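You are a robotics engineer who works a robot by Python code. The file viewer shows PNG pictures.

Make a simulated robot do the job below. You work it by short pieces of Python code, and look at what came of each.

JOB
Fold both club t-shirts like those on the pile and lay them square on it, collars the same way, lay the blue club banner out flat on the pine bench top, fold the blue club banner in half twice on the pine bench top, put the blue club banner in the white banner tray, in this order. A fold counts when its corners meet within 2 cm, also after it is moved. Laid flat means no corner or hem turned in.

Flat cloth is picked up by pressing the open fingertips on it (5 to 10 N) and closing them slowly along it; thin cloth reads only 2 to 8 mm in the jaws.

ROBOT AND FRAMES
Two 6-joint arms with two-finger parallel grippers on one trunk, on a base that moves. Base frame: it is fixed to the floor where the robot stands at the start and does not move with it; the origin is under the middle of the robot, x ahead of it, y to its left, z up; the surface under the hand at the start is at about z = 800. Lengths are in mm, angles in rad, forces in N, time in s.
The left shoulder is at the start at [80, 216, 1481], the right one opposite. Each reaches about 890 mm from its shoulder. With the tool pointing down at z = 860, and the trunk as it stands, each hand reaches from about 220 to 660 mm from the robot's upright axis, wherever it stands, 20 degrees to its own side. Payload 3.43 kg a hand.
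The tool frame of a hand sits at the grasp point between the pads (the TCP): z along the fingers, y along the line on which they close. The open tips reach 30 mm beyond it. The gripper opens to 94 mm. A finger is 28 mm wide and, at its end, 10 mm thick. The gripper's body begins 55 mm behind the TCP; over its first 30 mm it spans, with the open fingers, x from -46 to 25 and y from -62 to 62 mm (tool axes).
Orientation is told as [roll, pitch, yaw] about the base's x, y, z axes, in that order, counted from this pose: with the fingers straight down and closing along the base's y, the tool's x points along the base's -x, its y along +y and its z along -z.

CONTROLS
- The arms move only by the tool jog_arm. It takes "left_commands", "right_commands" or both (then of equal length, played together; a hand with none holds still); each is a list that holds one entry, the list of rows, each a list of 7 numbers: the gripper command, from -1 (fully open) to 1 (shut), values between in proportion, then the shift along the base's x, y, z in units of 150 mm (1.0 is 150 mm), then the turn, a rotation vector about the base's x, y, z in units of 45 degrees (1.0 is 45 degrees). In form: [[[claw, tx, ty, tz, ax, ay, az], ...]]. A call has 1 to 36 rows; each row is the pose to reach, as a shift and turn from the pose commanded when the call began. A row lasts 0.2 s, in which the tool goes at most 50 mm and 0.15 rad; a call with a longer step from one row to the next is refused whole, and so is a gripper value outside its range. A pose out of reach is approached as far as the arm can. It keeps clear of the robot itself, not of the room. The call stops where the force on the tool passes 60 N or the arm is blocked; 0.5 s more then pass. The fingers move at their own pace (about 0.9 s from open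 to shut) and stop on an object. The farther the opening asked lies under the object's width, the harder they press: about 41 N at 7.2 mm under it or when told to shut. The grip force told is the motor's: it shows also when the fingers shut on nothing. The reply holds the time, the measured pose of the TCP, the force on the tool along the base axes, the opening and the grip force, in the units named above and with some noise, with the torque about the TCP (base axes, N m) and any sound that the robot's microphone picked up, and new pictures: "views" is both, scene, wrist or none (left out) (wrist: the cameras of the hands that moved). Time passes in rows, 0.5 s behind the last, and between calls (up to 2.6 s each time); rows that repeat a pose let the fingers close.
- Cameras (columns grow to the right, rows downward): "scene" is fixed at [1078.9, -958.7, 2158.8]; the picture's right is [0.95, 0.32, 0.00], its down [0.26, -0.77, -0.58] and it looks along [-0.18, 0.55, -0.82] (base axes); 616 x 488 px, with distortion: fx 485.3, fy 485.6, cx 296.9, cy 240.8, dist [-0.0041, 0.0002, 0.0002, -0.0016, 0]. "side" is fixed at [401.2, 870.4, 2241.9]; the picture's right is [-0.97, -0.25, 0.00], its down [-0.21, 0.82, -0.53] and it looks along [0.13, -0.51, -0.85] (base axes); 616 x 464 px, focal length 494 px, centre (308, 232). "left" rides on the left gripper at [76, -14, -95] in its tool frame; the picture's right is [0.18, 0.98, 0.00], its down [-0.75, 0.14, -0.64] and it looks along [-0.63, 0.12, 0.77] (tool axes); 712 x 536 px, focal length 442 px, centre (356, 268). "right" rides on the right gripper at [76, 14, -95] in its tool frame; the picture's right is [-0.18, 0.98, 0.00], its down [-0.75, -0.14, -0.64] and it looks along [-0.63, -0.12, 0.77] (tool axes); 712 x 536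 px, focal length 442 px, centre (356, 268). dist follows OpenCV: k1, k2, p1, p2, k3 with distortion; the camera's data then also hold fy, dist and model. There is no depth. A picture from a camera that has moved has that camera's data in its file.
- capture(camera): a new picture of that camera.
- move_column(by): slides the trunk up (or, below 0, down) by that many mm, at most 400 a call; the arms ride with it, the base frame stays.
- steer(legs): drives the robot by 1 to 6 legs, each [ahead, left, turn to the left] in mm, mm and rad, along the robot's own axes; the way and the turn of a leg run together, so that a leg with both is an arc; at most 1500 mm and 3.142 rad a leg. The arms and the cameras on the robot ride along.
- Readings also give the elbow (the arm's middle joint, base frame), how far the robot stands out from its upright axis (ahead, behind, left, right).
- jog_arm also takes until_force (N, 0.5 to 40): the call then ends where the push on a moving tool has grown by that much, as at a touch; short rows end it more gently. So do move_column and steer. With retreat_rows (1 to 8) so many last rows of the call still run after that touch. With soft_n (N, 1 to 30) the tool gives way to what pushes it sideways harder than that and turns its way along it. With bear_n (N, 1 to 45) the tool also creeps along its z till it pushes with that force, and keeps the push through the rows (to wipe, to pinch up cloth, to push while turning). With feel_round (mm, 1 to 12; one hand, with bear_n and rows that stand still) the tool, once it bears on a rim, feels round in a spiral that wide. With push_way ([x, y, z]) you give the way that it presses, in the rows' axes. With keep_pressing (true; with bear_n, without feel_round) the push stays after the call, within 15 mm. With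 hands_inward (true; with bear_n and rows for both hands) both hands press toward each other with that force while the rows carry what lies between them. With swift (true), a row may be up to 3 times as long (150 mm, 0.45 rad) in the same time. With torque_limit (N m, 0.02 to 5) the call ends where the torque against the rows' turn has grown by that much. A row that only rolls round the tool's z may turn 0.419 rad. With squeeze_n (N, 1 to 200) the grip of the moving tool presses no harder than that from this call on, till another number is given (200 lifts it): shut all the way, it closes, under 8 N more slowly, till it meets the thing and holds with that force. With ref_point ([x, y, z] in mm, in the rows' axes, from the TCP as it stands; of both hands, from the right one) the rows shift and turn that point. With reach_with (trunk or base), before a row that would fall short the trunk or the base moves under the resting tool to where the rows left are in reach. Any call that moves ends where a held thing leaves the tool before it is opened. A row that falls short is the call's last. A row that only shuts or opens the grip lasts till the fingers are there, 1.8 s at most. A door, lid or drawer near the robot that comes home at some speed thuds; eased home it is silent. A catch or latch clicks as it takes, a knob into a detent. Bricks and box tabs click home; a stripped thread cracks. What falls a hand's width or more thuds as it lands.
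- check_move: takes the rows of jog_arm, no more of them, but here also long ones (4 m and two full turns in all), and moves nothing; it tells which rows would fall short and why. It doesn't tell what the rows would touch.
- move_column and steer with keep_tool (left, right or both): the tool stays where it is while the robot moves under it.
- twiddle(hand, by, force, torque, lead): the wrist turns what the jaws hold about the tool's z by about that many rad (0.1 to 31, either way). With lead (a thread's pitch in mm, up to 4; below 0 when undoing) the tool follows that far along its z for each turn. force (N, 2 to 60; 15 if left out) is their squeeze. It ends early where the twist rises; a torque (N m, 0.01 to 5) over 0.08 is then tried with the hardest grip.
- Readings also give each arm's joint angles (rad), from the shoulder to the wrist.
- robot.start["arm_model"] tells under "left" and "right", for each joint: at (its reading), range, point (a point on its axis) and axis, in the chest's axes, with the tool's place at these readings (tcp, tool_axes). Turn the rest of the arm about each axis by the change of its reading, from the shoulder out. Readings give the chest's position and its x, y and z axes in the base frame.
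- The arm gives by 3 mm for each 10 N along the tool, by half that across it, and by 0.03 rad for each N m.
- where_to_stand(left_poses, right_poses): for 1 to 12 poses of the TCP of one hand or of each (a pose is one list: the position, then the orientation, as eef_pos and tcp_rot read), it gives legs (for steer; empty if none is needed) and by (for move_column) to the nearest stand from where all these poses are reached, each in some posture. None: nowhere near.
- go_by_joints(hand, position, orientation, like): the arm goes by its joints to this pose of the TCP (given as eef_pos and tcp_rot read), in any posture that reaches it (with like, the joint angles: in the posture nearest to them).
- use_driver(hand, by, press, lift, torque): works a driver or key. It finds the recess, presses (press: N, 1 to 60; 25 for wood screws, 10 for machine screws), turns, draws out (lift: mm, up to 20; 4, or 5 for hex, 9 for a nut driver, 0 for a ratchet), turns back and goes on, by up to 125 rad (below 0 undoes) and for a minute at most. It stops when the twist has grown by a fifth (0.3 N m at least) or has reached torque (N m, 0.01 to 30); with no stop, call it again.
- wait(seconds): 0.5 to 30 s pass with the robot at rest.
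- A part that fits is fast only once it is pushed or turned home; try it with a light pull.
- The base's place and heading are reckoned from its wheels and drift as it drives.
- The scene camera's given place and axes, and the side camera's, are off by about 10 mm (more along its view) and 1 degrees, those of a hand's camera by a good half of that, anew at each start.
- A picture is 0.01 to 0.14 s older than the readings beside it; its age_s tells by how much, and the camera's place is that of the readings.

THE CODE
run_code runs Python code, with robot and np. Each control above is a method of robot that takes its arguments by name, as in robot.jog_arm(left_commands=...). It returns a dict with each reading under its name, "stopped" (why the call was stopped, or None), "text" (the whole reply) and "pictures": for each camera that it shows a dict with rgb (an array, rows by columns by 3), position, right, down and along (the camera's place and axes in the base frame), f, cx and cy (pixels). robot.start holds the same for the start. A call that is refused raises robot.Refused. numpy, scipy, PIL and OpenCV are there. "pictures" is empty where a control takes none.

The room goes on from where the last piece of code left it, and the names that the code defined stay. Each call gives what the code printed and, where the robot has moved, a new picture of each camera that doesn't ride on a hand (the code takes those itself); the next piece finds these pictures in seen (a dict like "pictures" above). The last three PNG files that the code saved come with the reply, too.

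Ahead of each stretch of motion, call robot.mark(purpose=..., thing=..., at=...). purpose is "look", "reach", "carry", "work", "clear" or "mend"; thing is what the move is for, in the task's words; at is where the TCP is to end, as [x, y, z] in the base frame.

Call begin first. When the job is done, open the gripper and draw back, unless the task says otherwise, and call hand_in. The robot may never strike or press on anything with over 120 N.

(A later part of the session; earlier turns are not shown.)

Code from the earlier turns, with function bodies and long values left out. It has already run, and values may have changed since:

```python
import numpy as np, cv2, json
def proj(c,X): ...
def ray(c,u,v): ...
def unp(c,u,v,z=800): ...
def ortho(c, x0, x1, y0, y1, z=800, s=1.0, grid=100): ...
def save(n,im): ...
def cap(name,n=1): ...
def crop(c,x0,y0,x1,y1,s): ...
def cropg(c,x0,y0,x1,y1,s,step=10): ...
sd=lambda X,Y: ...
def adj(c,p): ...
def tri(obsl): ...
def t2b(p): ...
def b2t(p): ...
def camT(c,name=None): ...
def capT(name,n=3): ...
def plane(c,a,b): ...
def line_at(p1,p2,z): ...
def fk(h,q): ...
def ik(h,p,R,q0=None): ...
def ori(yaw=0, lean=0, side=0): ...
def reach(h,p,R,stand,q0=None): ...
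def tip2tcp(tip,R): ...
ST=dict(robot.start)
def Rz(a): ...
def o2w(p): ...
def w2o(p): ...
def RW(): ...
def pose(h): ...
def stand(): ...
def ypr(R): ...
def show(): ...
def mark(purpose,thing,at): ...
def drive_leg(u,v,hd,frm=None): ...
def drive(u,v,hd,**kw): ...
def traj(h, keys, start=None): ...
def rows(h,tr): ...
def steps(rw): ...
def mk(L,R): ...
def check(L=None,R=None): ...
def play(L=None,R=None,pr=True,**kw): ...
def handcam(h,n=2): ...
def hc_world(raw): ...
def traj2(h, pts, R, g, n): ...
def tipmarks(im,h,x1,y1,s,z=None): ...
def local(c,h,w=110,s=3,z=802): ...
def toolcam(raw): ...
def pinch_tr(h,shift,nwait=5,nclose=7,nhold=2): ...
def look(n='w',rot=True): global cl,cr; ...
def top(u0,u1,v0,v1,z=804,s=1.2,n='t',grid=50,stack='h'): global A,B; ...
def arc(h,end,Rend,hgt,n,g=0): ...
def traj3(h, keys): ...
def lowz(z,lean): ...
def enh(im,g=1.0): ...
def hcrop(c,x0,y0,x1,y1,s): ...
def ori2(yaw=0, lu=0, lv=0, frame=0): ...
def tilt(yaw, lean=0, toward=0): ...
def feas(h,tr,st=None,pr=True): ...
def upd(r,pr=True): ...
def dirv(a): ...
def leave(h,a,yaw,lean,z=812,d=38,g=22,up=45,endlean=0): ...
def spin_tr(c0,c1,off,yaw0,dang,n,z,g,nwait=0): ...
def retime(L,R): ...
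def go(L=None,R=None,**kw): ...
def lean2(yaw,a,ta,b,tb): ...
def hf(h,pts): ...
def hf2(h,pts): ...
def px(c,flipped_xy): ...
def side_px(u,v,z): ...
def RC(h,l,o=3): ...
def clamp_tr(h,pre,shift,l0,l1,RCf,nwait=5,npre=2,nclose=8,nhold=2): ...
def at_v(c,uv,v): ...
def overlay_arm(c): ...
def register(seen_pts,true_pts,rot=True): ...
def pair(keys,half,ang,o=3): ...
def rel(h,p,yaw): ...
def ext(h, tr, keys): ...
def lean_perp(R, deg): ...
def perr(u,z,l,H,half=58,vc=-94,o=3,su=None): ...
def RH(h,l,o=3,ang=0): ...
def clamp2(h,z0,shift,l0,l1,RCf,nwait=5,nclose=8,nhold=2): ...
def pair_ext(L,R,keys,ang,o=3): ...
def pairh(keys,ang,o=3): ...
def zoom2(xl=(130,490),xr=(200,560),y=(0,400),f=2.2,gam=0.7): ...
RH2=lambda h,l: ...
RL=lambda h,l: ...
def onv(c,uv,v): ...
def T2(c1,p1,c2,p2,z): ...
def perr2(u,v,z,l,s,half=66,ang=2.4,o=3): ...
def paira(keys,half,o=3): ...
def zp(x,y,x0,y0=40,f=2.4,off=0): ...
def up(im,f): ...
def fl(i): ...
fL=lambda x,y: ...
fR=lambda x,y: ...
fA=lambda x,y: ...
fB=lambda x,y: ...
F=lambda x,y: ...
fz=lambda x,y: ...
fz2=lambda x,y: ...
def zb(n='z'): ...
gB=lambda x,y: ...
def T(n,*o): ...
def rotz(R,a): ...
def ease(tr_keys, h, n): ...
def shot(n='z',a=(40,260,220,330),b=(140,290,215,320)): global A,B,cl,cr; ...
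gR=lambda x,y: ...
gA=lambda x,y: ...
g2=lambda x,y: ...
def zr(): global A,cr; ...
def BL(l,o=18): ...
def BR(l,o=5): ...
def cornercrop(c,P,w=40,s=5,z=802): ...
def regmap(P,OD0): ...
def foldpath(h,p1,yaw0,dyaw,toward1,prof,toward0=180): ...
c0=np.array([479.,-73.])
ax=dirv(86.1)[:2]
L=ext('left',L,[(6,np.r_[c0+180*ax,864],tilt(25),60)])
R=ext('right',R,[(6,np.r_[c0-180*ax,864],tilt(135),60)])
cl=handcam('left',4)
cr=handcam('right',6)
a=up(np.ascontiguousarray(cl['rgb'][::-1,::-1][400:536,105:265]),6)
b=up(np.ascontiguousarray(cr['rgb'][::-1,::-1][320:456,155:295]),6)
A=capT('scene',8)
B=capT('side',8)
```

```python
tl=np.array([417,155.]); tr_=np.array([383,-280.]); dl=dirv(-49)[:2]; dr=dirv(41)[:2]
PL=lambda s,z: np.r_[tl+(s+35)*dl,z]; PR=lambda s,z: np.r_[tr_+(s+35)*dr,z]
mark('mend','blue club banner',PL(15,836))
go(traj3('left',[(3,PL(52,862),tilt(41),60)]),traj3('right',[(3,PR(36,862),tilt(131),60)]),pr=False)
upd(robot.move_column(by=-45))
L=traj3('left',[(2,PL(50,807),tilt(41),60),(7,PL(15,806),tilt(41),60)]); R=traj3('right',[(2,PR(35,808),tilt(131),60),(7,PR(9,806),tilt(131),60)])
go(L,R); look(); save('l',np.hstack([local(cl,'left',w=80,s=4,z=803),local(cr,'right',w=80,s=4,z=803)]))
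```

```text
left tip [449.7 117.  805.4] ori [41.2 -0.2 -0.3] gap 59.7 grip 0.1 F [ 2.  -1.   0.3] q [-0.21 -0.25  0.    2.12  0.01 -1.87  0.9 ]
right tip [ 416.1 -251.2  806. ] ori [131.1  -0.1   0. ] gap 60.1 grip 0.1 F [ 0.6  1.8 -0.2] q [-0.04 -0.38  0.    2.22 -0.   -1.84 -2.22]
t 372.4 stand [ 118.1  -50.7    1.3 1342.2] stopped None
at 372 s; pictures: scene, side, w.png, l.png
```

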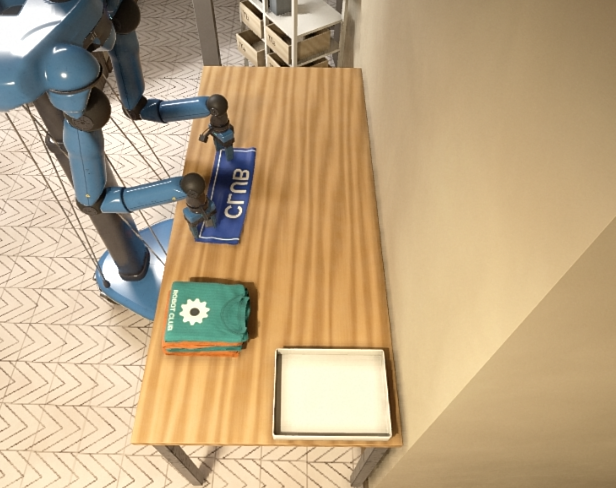

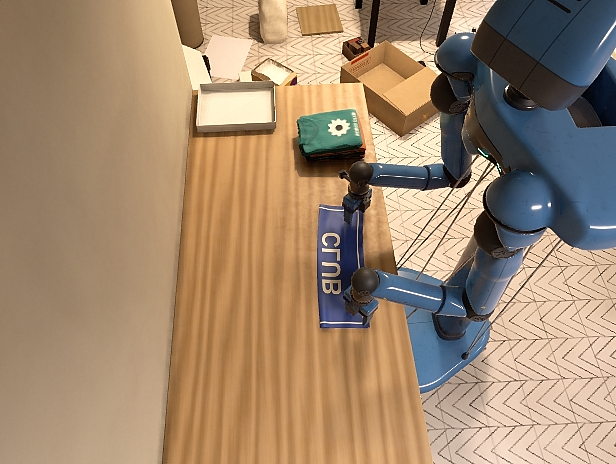

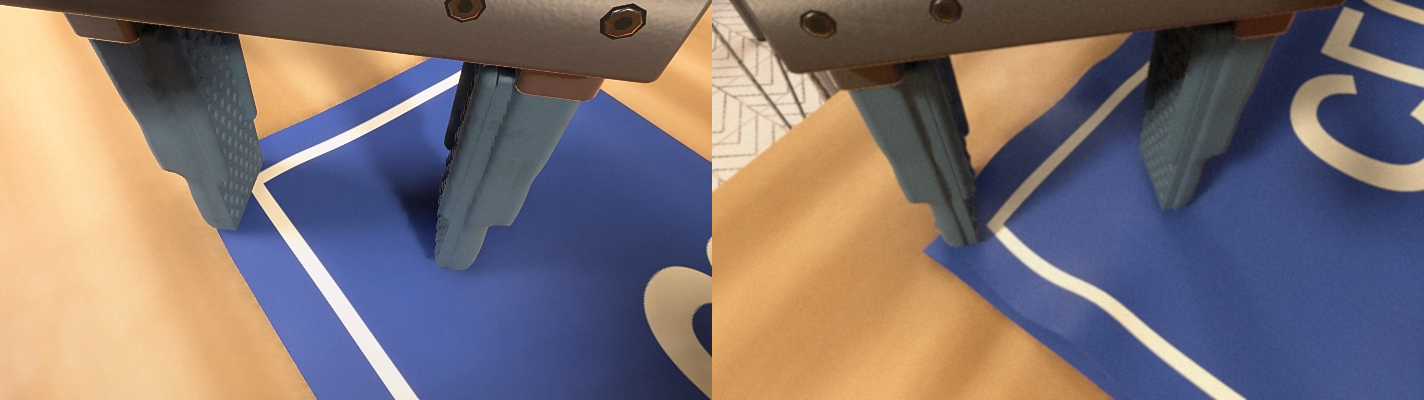

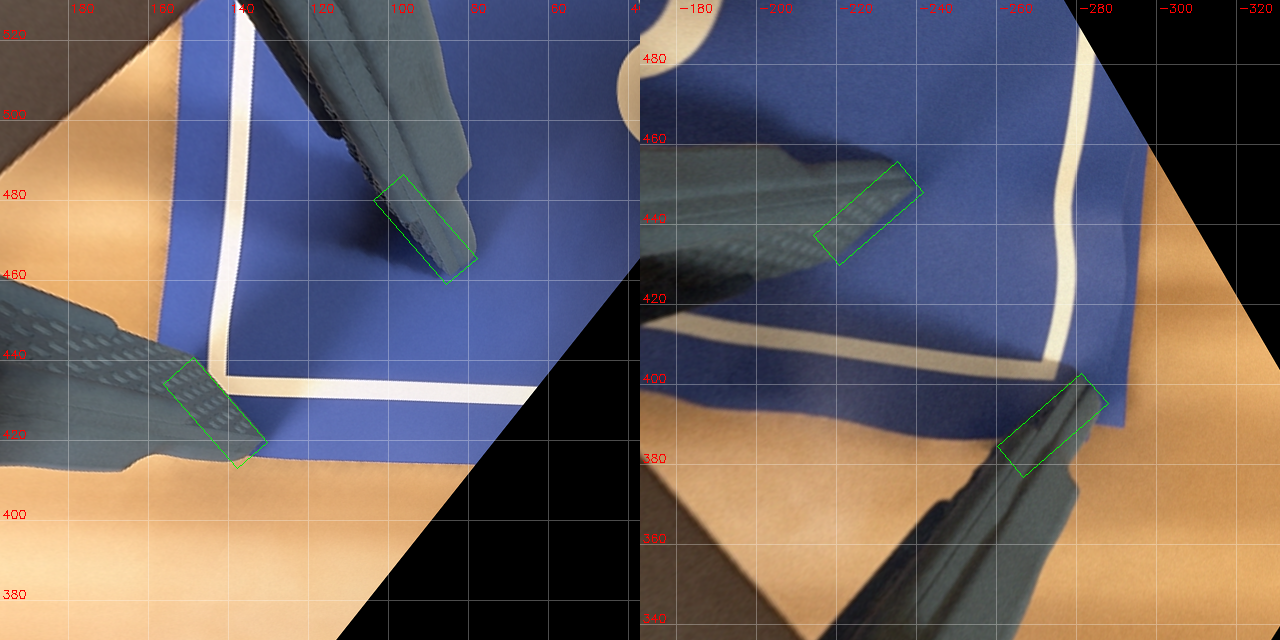

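```python
show()
```

```text
left tip [449.7 117.  805.4] ori [41.2 -0.2 -0.3] gap 59.7 grip 0.1 F [ 2.  -1.   0.3] q [-0.21 -0.25  0.    2.12  0.01 -1.87  0.9 ]
right tip [ 416.1 -251.2  806. ] ori [131.1  -0.1   0. ] gap 60.1 grip 0.1 F [ 0.6  1.8 -0.2] q [-0.04 -0.38  0.    2.22 -0.   -1.84 -2.22]
t 372.4 stand [ 118.1  -50.7    1.3 1342.2] stopped None
at 372 s; pictures: none, as the robot has not moved
```

```python
top(280,1030,-960,320,z=802,s=0.7,n='t')
look('w')
```

```text
at 372 s; pictures: t.png, w.png
```

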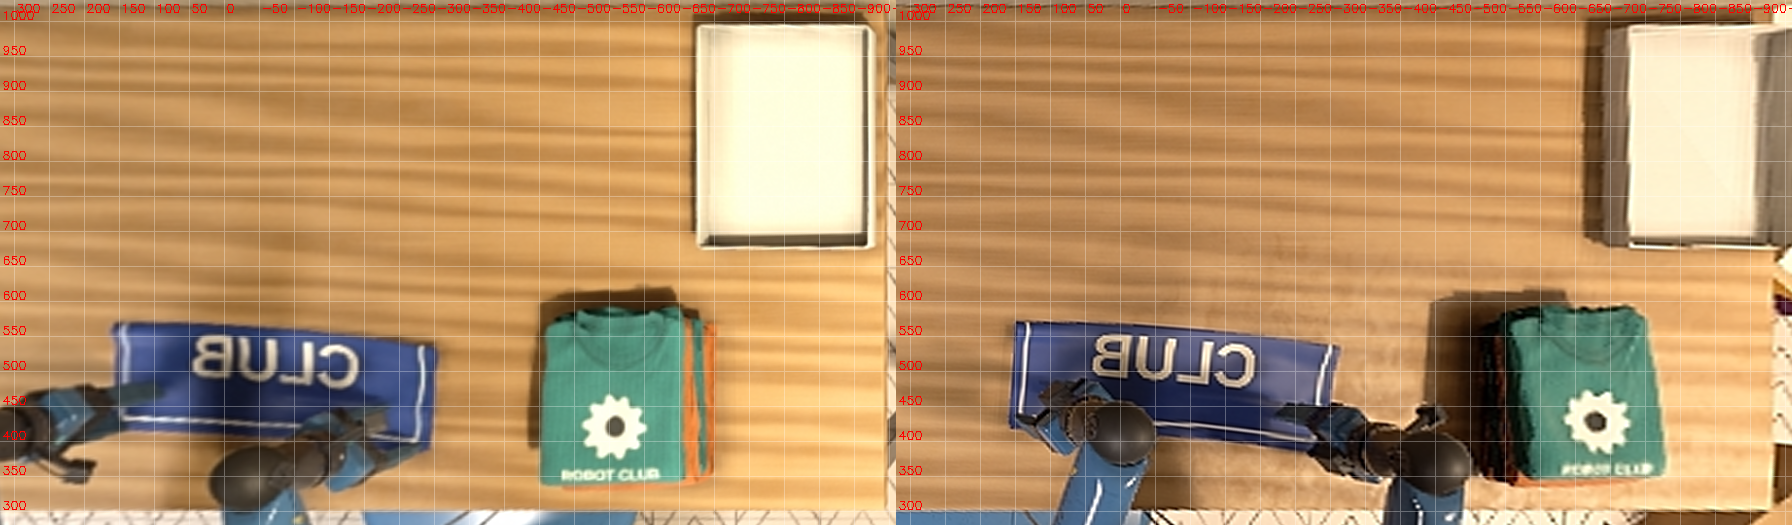

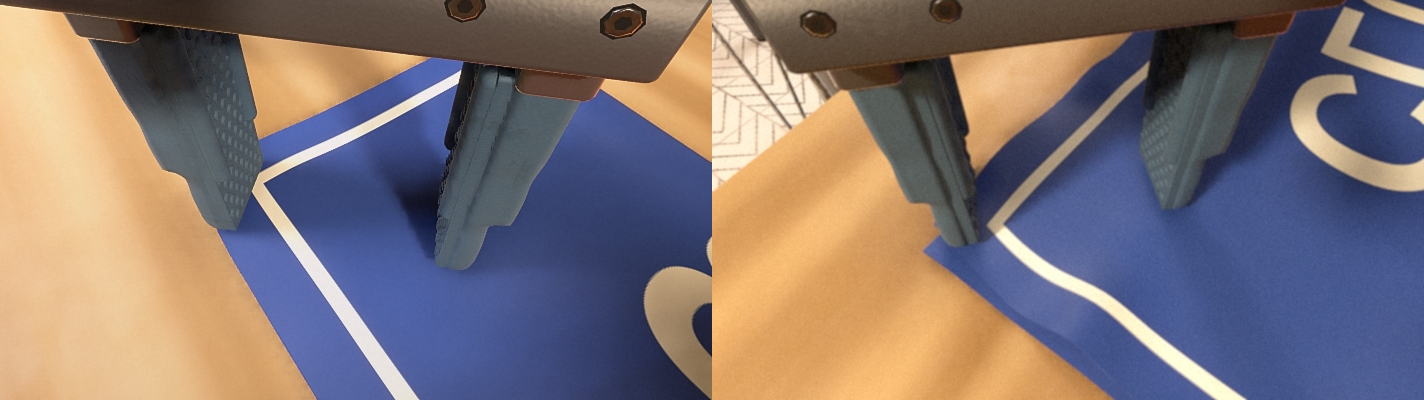

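```python
c0=np.array([479,-73.]); offL=pose('left')[0][:2]-c0; offR=pose('right')[0][:2]-c0; print(offL,offR)
for c1 in [(573,-50),(573,-60),(573,-75)]:
    L=spin_tr(c0,c1,offL,41,-86,18,805.4,60,2); R=spin_tr(c0,c1,offR,131,-86,18,806,60,2)
    print(c1,L[-1][0].round(),R[-1][0].round(), 'min u right',min(p[0][0] for p in R).round())
    feas('left',L);feas('right',R)
    L2,R2=retime(L,R); r=robot.check_move(**mk(L2,R2)); print(len(L2),r['text'][:600])
    for h,sg in(('left',1),('right',-1)):
        feas(h,[(np.array([c1[0]+226-8,c1[1]+sg*54,801]),RH(h,l),36) for l in(0,-4,-7)])
```

```text
[-29.3321068  189.95131718] [ -62.87097963 -178.1548097 ]
(573, -50) [760.  -7. 805.] [391.   0. 806.] min u right 357.0
left err 0.0 at 2 qmin [-0.32 -0.25  0.    0.67  0.   -1.88 -0.49] qmax [-0.15  0.79  0.    2.12  0.   -1.46  0.91]
right err 0.0 at 18 qmin [-0.93 -0.48  0.    1.96  0.   -1.88 -2.22] qmax [-0.04 -0.07  0.    2.28  0.   -1.8   0.17]
20 every row is in reach
left err 22.3 at 2 qmin [-0.27  1.01  0.    0.22  0.05 -1.26 -1.35] qmax [-0.26  1.01  0.    0.22  0.08 -1.2  -1.34]
right err 15.5 at 2 qmin [-0.22  0.9   0.    0.22  0.05 -1.33 -1.35] qmax [-0.21  1.01  0.    0.44  0.08 -1.26 -1.34]
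(573, -60) [760. -17. 805.] [391. -10. 806.] min u right 357.0
left err 0.0 at 2 qmin [-0.34 -0.25  0.    0.64  0.   -1.88 -0.47] qmax [-0.16  0.8   0.    2.12  0.   -1.44  0.91]
right err 0.0 at 18 qmin [-0.91 -0.49  0.    1.98  0.   -1.88 -2.22] qmax [-0.04 -0.09  0.    2.29  0.   -1.8   0.15]
20 every row is in reach
left err 23.9 at 2 qmin [-0.29  1.01  0.    0.22  0.05 -1.26 -1.34] qmax [-0.27  1.02  0.    0.22  0.08 -1.19 -1.33]
right err 14.0 at 2 qmin [-0.21  0.87  0.    0.22  0.05 -1.35 -1.37] qmax [-0.2   1.01  0.    0.49  0.08 -1.26 -1.35]
(573, -75) [760. -32. 805.] [391. -25. 806.] min u right 357.0
left err 0.0 at 2 qmin [-0.36 -0.25  0.    0.57  0.   -1.88 -0.45] qmax [-0.17  0.84  0.    2.12  0.   -1.41  0.91]
right err 0.0 at 17 qmin [-0.88 -0.49  0.    2.01  0.   -1.88 -2.22] qmax [-0.04 -0.13  0.    2.29  0.   -1.8   0.12]
20 every row is in reach
left err 26.5 at 2 qmin [-0.31  1.01  0.    0.22  0.05 -1.25 -1.32] qmax [-0.3   1.02  0.    0.22  0.08 -1.18 -1.3 ]
right err 12.0 at 2 qmin [-0.18  0.84  0.    0.22  0.05 -1.38 -1.39] qmax [-0.17  1.01  0.    0.55  0.08 -1.27 -1.37]
at 372 s; pictures: scene, side
```

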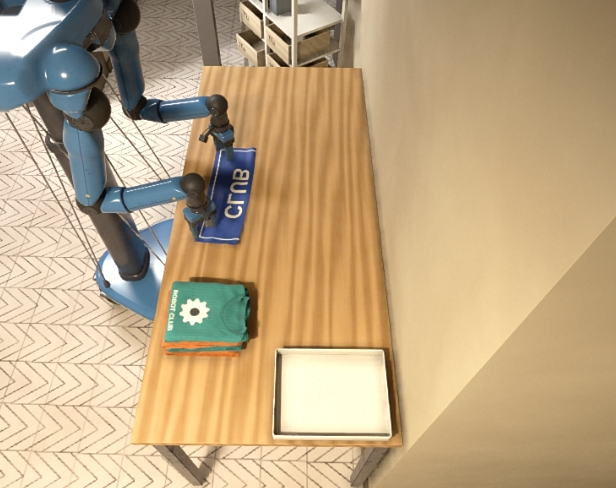

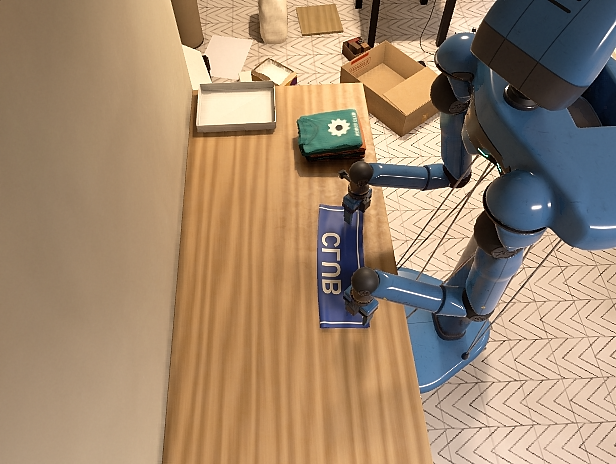

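```python
def foldkeys(uf,un,vc,z0=803):
    m=(uf+un)/2; r=(uf-un)/2
    return [((uf,vc,z0),-7),((uf-15,vc,z0+45),0),((uf-90,vc,z0+115),15),((m,vc,965),28),((un+100,vc,915),22),((un+30,vc,855),15),((un,vc,812),12)]
for cu in (565,573):
  for H in (1342,1310,1280,1250):
    out=[]
    for h,sg in(('left',1),('right',-1)):
        q=np.array(ST[h+'_joint angles']); es=[]
        for p,l in foldkeys(cu+226-8,cu-226+14,-55):
            Rm=RH(h,l); q,e=reach(h,tip2tcp(np.array(p,float)+[0,sg*54,0],Rm),Rm,(118.1,-50.7,1.3,H),q); es.append(round(e))
        out.append(es)
    print(cu,H,out)
print({k:v for k,v in ST.items() if 'stand' in k or 'elbow' in k or 'chest' in k})
```

```text
565 1342 [[17, 0, 0, 0, 0, 0, 0], [9, 0, 0, 0, 0, 0, 0]]
565 1310 [[8, 0, 0, 0, 0, 0, 0], [0, 0, 0, 0, 0, 0, 0]]
565 1280 [[0, 0, 0, 11, 11, 0, 0], [0, 0, 0, 12, 12, 0, 0]]
565 1250 [[0, 0, 12, 26, 29, 14, 0], [0, 0, 16, 28, 35, 20, 0]]
573 1342 [[22, 0, 0, 0, 0, 0, 0], [14, 0, 0, 0, 0, 0, 0]]
573 1310 [[13, 0, 0, 0, 0, 0, 0], [4, 0, 0, 0, 0, 0, 0]]
573 1280 [[5, 0, 0, 10, 11, 0, 0], [0, 0, 0, 11, 10, 0, 0]]
573 1250 [[0, 0, 9, 25, 28, 13, 0], [0, 0, 13, 27, 32, 17, 0]]
{'left_elbow': [92.0, 208.0, 982.0], 'right_elbow': [172.0, -234.0, 993.0], 'stands out': [390.0, 360.0, 350.0, 360.0], 'chest position': [128.8, -17.3, 1342.2], 'chest axes': [[0.9581, 0.2864, 0.0003], [-0.2864, 0.9581, -0.0001], [-0.0004, 0.0, 1.0]]}
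at 372 s; pictures: none, as the robot has not moved
```

```python
for uf in (775,785,795):
  for l in (-4,-7):
    L=traj3('left',[(3,(470,117,880),tilt(20),60),(12,(700,30,880),RH('left',0),40),(16,(uf,-1,830),RH('left',l),36),(18,(uf,-1,801),RH('left',l),36)])
    R=traj3('right',[(3,(430,-250,880),tilt(131),60),(12,(700,-140,880),RH('right',0),40),(16,(uf,-109,830),RH('right',l),36),(18,(uf,-109,801),RH('right',l),36)])
    L2,R2=retime(L,R); r=robot.check_move(**mk(L2,R2)); print(uf,l,len(L2),r['text'][:400])
```

```text
775 -4 23 left hand would fall short: row 2, 3, 4, 5, 6, 7, 8, 9, 10, 11, 12, 23 (row 2: joint 5 at its end (1 is at the shoulder); short by 19.0 mm and 0.07 rad; the last pose is in reach with the trunk moved by -50.0 mm; with reach_with the robot looks for a place from which the rows are in reach)
right hand would fall short: row 2, 3, 4, 5, 6, 7, 8, 9, 10, 11, 12, 13, 14, 15 (row 2: joint 5 at its end (1
775 -7 23 left hand would fall short: row 2, 3, 4, 5, 6, 7, 8, 9, 10, 11, 12, 21, 22, 23 (row 2: joint 5 at its end (1 is at the shoulder); short by 19.0 mm and 0.07 rad; the last pose is in reach with the trunk moved by -50.0 mm; with reach_with the robot looks for a place from which the rows are in reach)
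right hand would fall short: row 2, 3, 4, 5, 6, 7, 8, 9, 10, 11, 12, 13, 14, 15, 23 (row 2: joint 5 a
785 -4 23 left hand would fall short: row 2, 3, 4, 5, 6, 7, 8, 9, 10, 11, 12, 22, 23 (row 2: joint 5 at its end (1 is at the shoulder); short by 19.0 mm and 0.07 rad; the last pose is in reach with the trunk moved by -50.0 mm; with reach_with the robot looks for a place from which the rows are in reach)
right hand would fall short: row 2, 3, 4, 5, 6, 7, 8, 9, 10, 11, 12, 13, 14, 15, 23 (row 2: joint 5 at it
785 -7 23 left hand would fall short: row 2, 3, 4, 5, 6, 7, 8, 9, 10, 11, 12, 21, 22, 23 (row 2: joint 5 at its end (1 is at the shoulder); short by 19.0 mm and 0.07 rad; the last pose is in reach with the trunk moved by -100.0 mm; with reach_with the robot looks for a place from which the rows are in reach)
right hand would fall short: row 2, 3, 4, 5, 6, 7, 8, 9, 10, 11, 12, 13, 14, 15, 22, 23 (row 2: join
795 -4 23 left hand would fall short: row 2, 3, 4, 5, 6, 7, 8, 9, 10, 11, 12, 21, 22, 23 (row 2: joint 5 at its end (1 is at the shoulder); short by 19.0 mm and 0.07 rad; the last pose is in reach with the trunk moved by -100.0 mm; with reach_with the robot looks for a place from which the rows are in reach)
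right hand would fall short: row 2, 3, 4, 5, 6, 7, 8, 9, 10, 11, 12, 13, 14, 15, 22, 23 (row 2: join
795 -7 23 left hand would fall short: row 2, 3, 4, 5, 6, 7, 8, 9, 10, 11, 12, 21, 22, 23 (row 2: joint 5 at its end (1 is at the shoulder); short by 19.0 mm and 0.07 rad; the last pose is in reach with the trunk moved by -100.0 mm; with reach_with the robot looks for a place from which the rows are in reach)
right hand would fall short: row 2, 3, 4, 5, 6, 7, 8, 9, 10, 11, 12, 13, 14, 15, 21, 22, 23 (row 2:
at 372 s; pictures: scene, side
```

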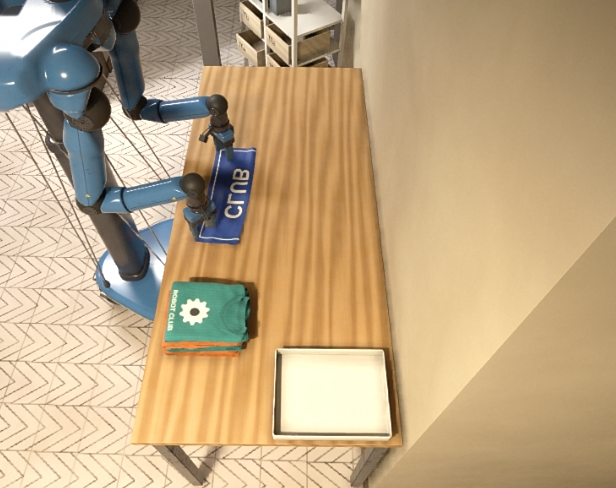

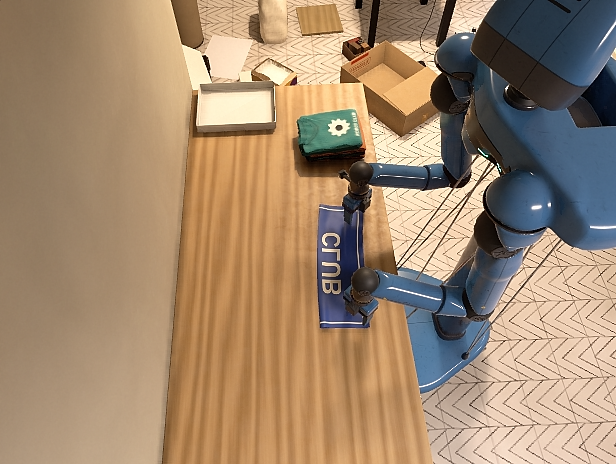

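```python
c1=(567,-55)
SL=spin_tr(c0,c1,offL,41,-86,18,805.4,60,3); SR=spin_tr(c0,c1,offR,131,-86,18,806,60,3)
print(robot.check_move(**mk(*retime(SL,SR)))['text'][:300])
print(SL[-1][0],SR[-1][0],SL[7][0],SR[7][0])
mark('work','blue club banner',SL[-1][0])
go(SL[:8],SR[:8],bear_n=4)
look('w'); top(280,880,-400,300,z=804,s=1.2,n='t')
```

```text
every row is in reach
[754.44250098 -12.48901067 805.4       ] [384.89350863  -4.70962223 806.        ] [540.76316974 119.28977221 805.4       ] [ 378.09140742 -212.62117123  806.        ]
left tip [540.7 119.8 802.6] ori [20.2  0.1  0.1] gap 59.7 grip 0.1 F [ 0.8 -1.5  1.8] q [-0.16  0.    0.    1.87 -0.   -1.87  0.48]
right tip [ 378.4 -213.3  802.6] ori [110.1  -0.3   0. ] gap 60.1 grip 0.0 F [ 2.8 -2.1  1.6] q [-0.27 -0.48  0.    2.27 -0.   -1.79 -1.63]
t 374.5 stand [ 118.1  -50.7    1.3 1342.2] stopped None
at 374 s; pictures: scene, side, w.png, t.png
```

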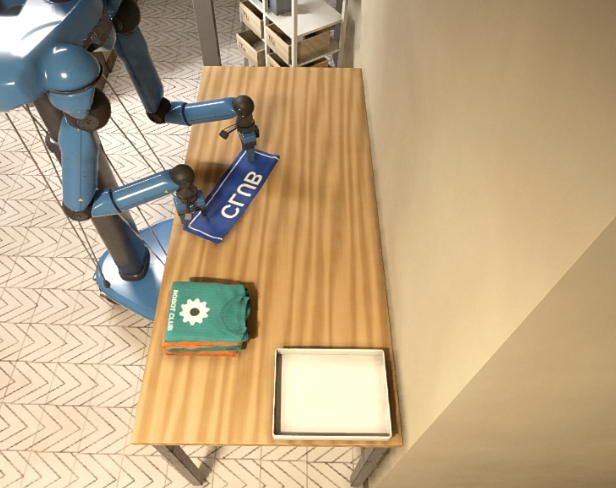

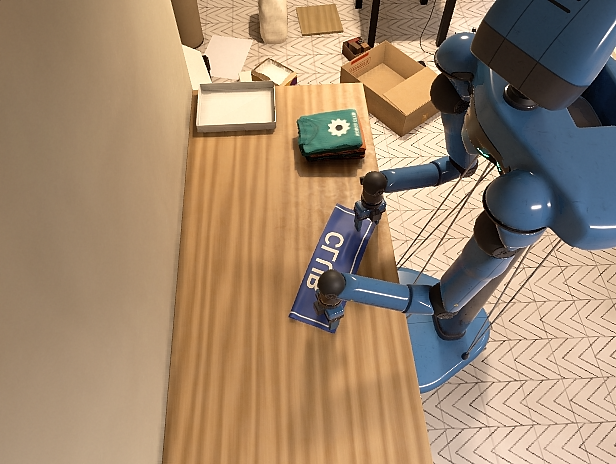

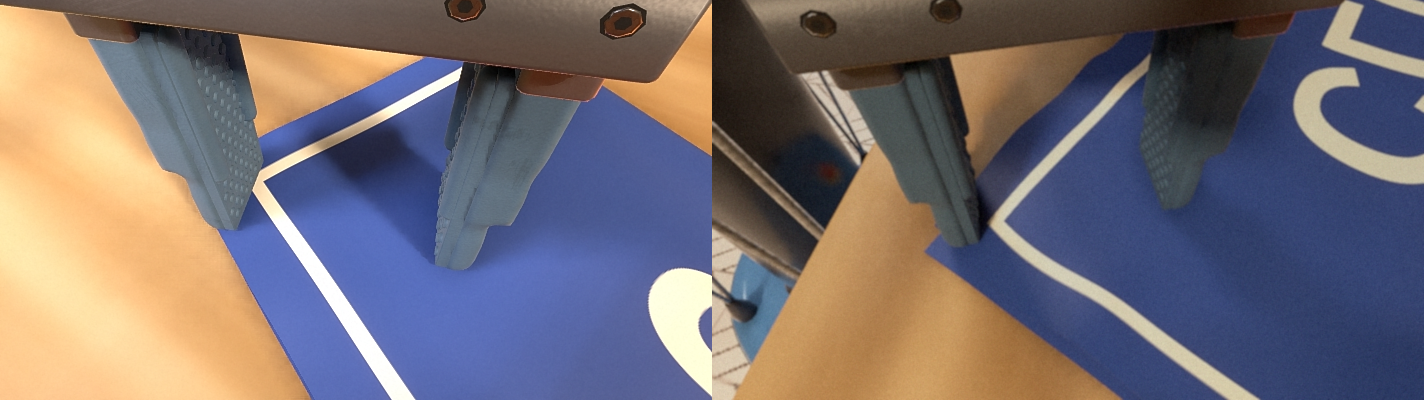

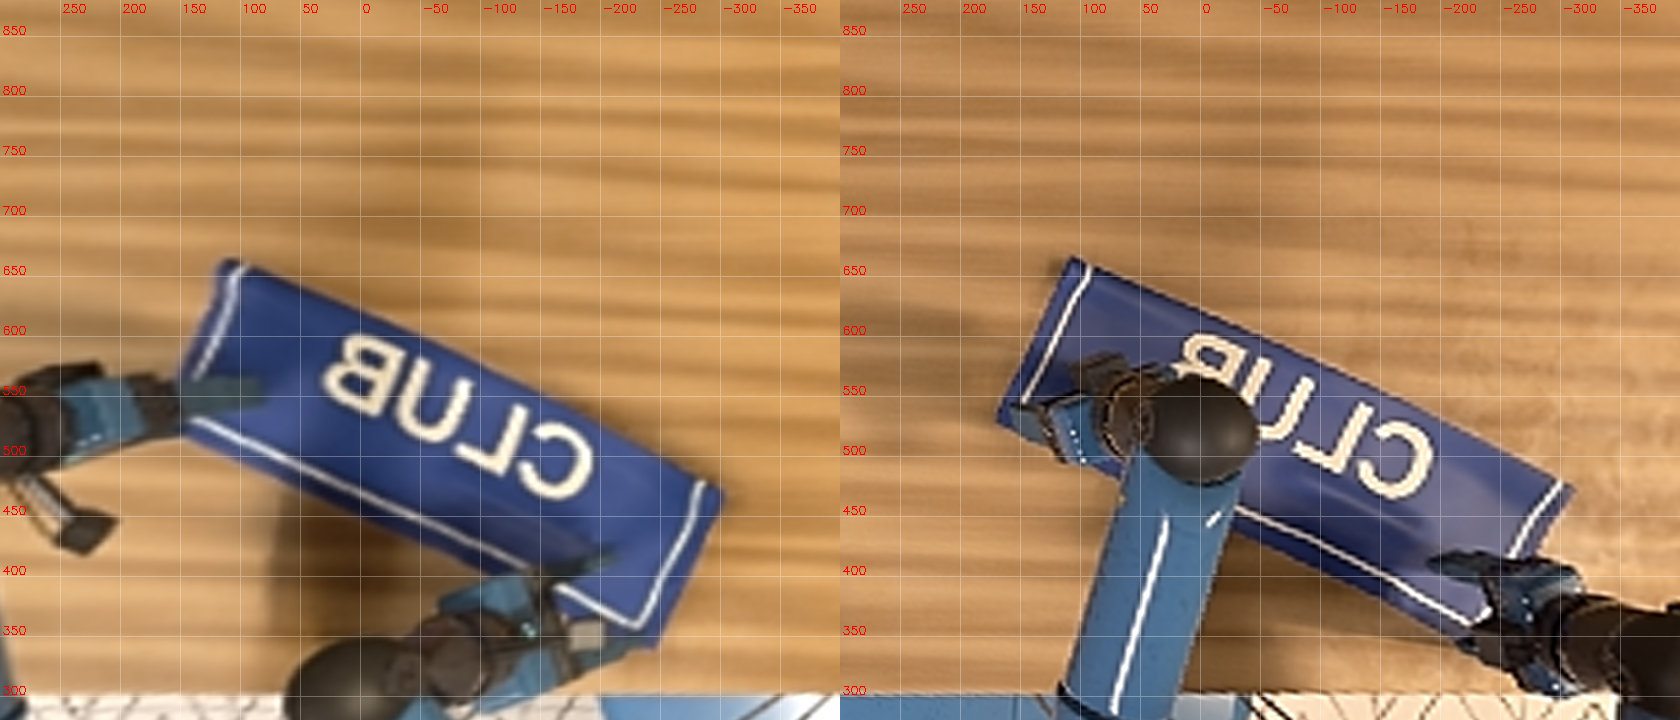

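```python
zl=pose('left')[0][2]+0.5; zr=pose('right')[0][2]+0.5
L=[(np.r_[p[:2],zl],Rm,g) for p,Rm,g in SL[8:]]; R=[(np.r_[p[:2],zr],Rm,g) for p,Rm,g in SR[8:]]
go(L,R,bear_n=4)
look('w'); top(280,880,-300,200,z=804,s=1.5,n='t')
```

```text
left tip [754.5 -12.6 802.5] ori [-45.1  -0.3   0.3] gap 59.7 grip 0.1 F [-0.3 -0.   3.7] q [-0.33  0.77  0.    0.7  -0.01 -1.47 -0.48]
right tip [384.2  -4.1 802.6] ori [44.8  0.2  0.3] gap 60.1 grip 0.1 F [ 0.3 -1.6  3.2] q [-0.93 -0.09  0.    1.97  0.   -1.87  0.18]
t 377.6 stand [ 118.1  -50.7    1.3 1342.2] stopped None
at 378 s; pictures: scene, side, w.png, t.png
```

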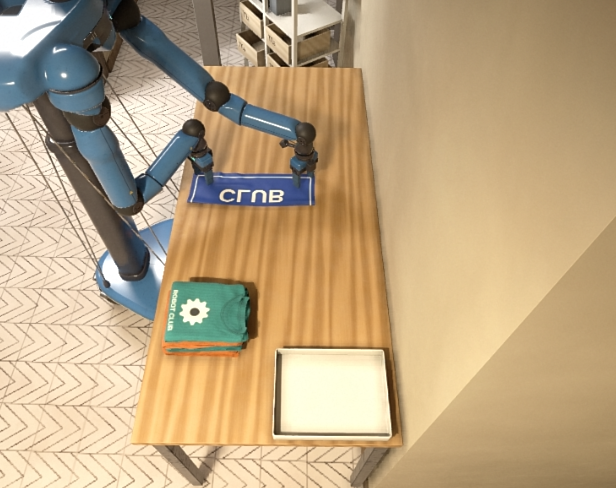

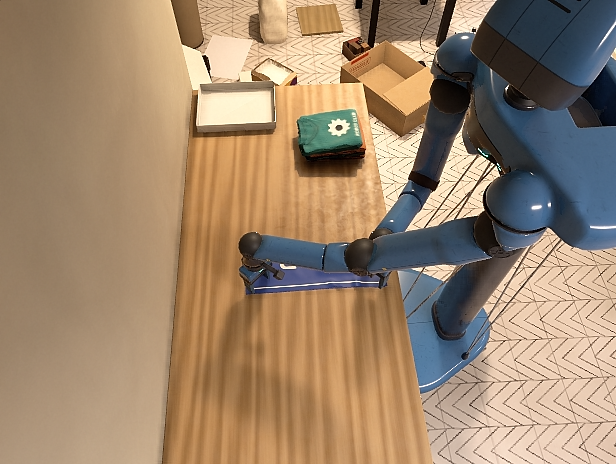

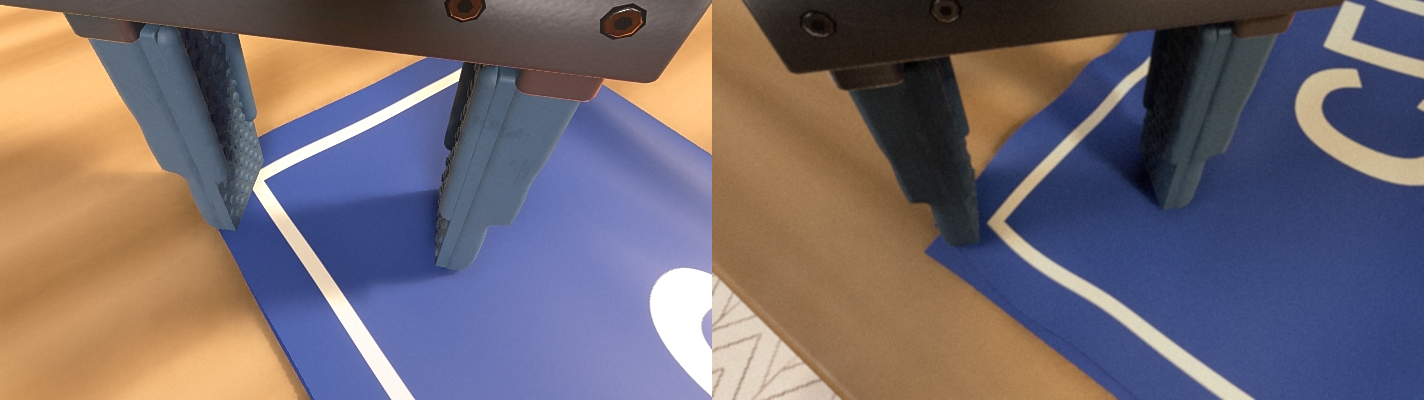

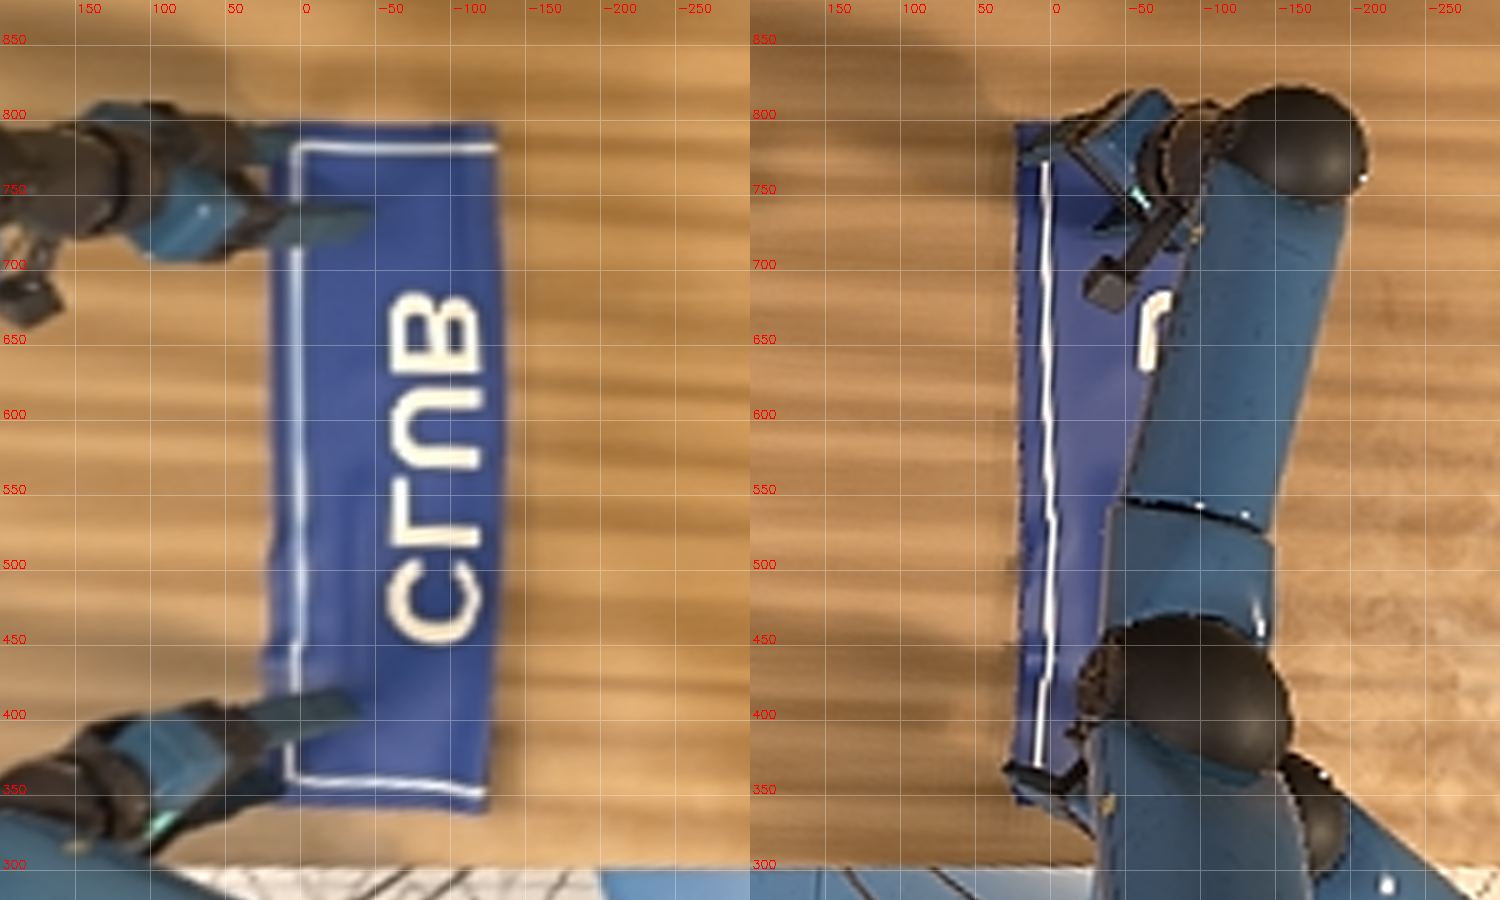

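```python
a=ortho(cl,690,860,-160,60,z=803,s=4,grid=20); b=ortho(cr,290,460,-160,60,z=803,s=4,grid=20)
save('o',np.hstack([a[:680,:880],b[:680,:880]]))
save('f',np.hstack([cl['rgb'][::-1,::-1],cr['rgb'][::-1,::-1]]))
```

```text
at 378 s; pictures: o.png, f.png
```

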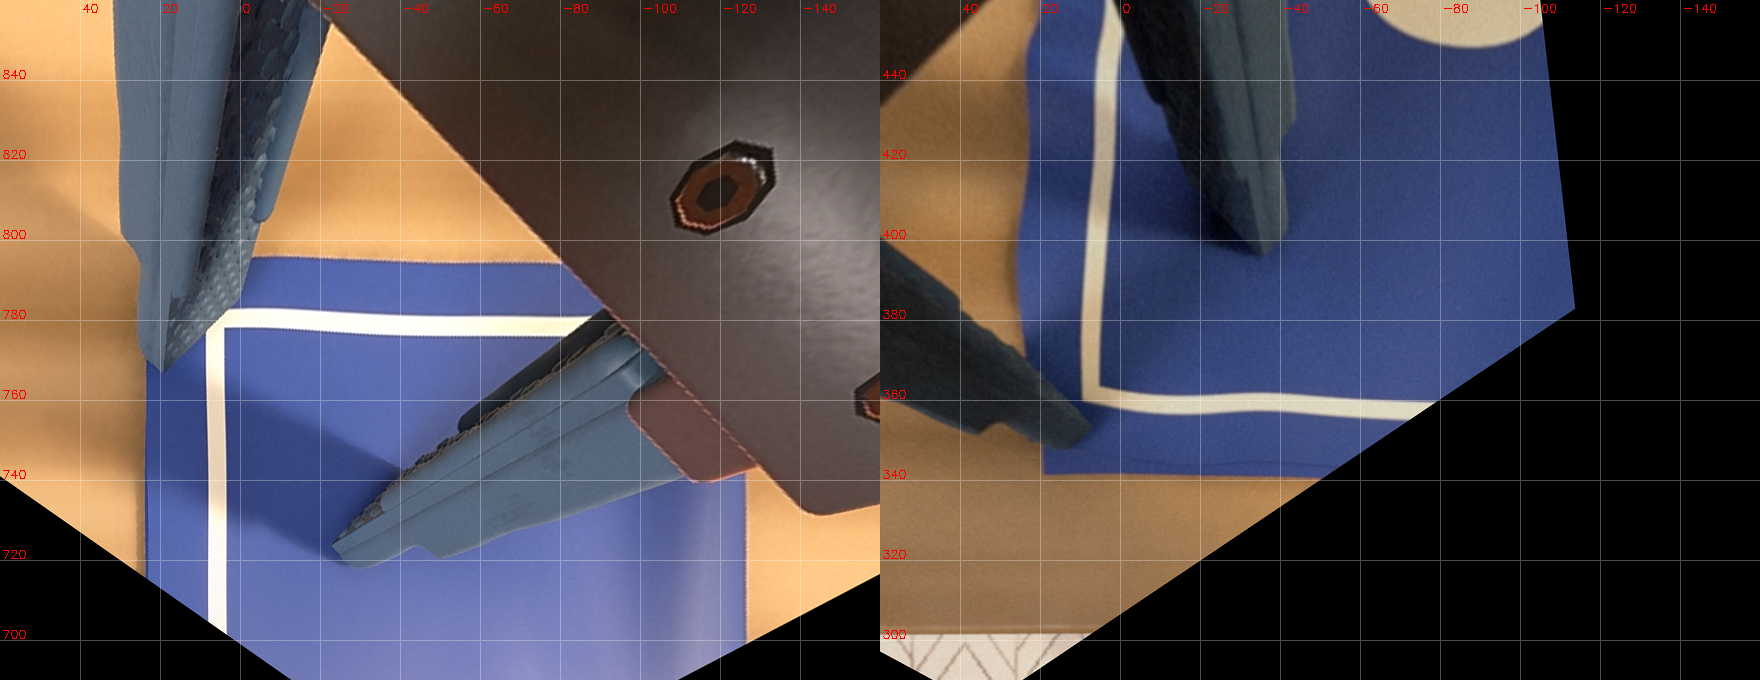

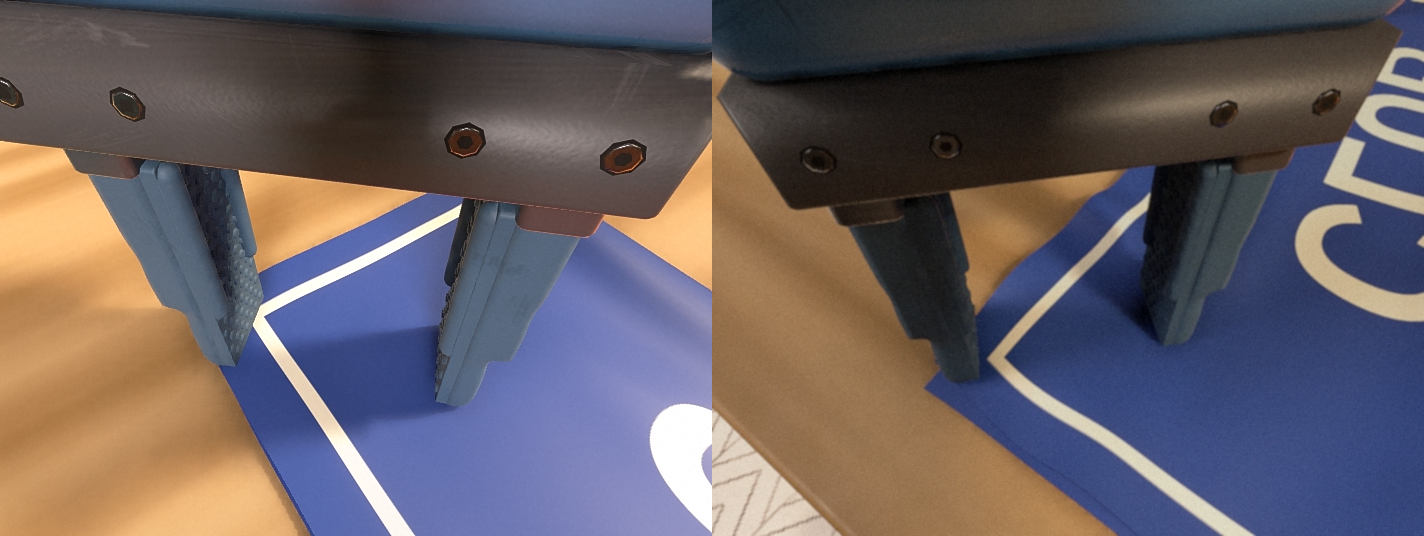

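```python
pl,_=pose('left'); pr,_=pose('right')
def tofar(o,zh=880):
    L=traj3('left',[(2,pl+[0,0,14],tilt(-45),60),(7,(768,8,865),RH('left',2,o,25),46),(14,(785,2,zh),RH('left',-2,o),34)])
    R=traj3('right',[(2,pr+[0,0,14],tilt(45,1,180),60),(4,(415,-25,845),tilt(50,9,180),56),(9,(640,-120,880),tilt(76,10,180),44),(14,(783.5,-106,zh),RH('right',-2,o),34)])
    return L,R
for o in (1,2,3):
    L,R=tofar(o); L2,R2=retime(L,R); r=robot.check_move(**mk(L2,R2)); print(o,len(L2),r['text'][:700])
feas('left',L);feas('right',R)
```

```text
1 15 every row is in reach
2 15 every row is in reach
3 15 every row is in reach
left err 0.0 at 6 qmin [-0.33  0.71  0.    0.74 -0.   -1.67 -1.32] qmax [-0.27  0.87  0.    1.01  0.06 -1.5  -0.48]
right err 0.0 at 1 qmin [-0.95 -0.12  0.    0.87 -0.13 -1.93 -1.32] qmax [-0.22  0.81  0.    2.13  0.06 -1.7   0.18]
at 378 s; pictures: scene, side
```

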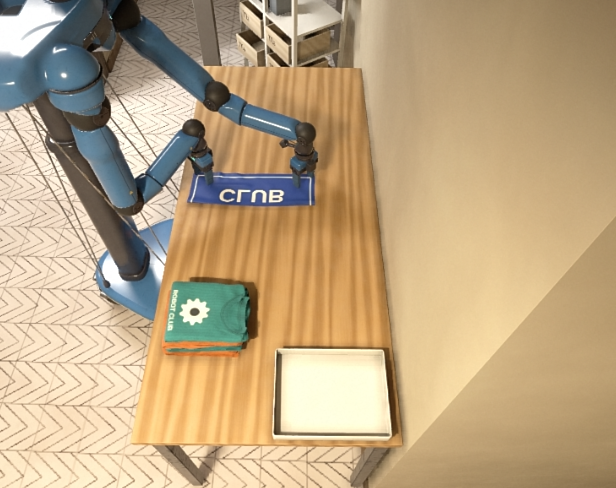

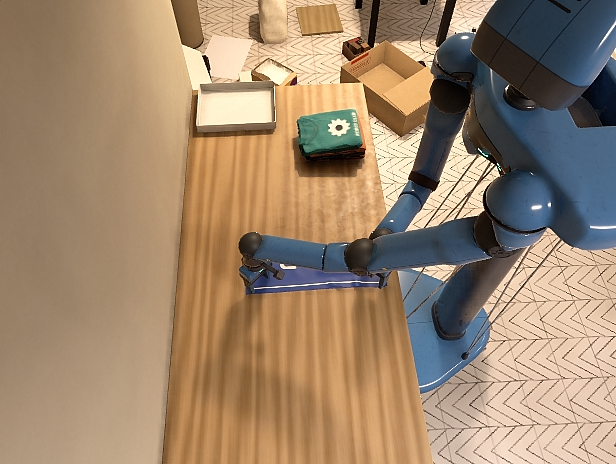

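```python
L,R=tofar(2,884)
mark('reach','blue club banner',(784,-52,832))
go(L,R)
look('w')
a=ortho(cl,700,850,-160,60,z=803,s=4,grid=20); b=ortho(cr,700,850,-160,60,z=803,s=4,grid=20)
save('o',np.hstack([tipmarks(a[:600,:880].copy(),'left',850,60,4),tipmarks(b[:600,:880].copy(),'right',850,60,4)]))
top(280,880,-300,200,z=804,s=1.5,n='t')
```

```text
left tip [784.6   2.5 882.9] ori [-90.    2.4  -2.3] gap 33.7 grip 0.1 F [ 3.   0.2 -0.2] q [-0.27  0.87  0.    0.75  0.05 -1.65 -1.32]
right tip [ 783.6 -106.1  881.7] ori [90.2  1.9  1.7] gap 34.0 grip 0.1 F [ 1.5 -0.8  0.9] q [-0.23  0.81  0.    0.87  0.04 -1.7  -1.32]
t 381.7 stand [ 118.1  -50.7    1.3 1342.2] stopped None
at 382 s; pictures: scene, side, w.png, o.png, t.png
```

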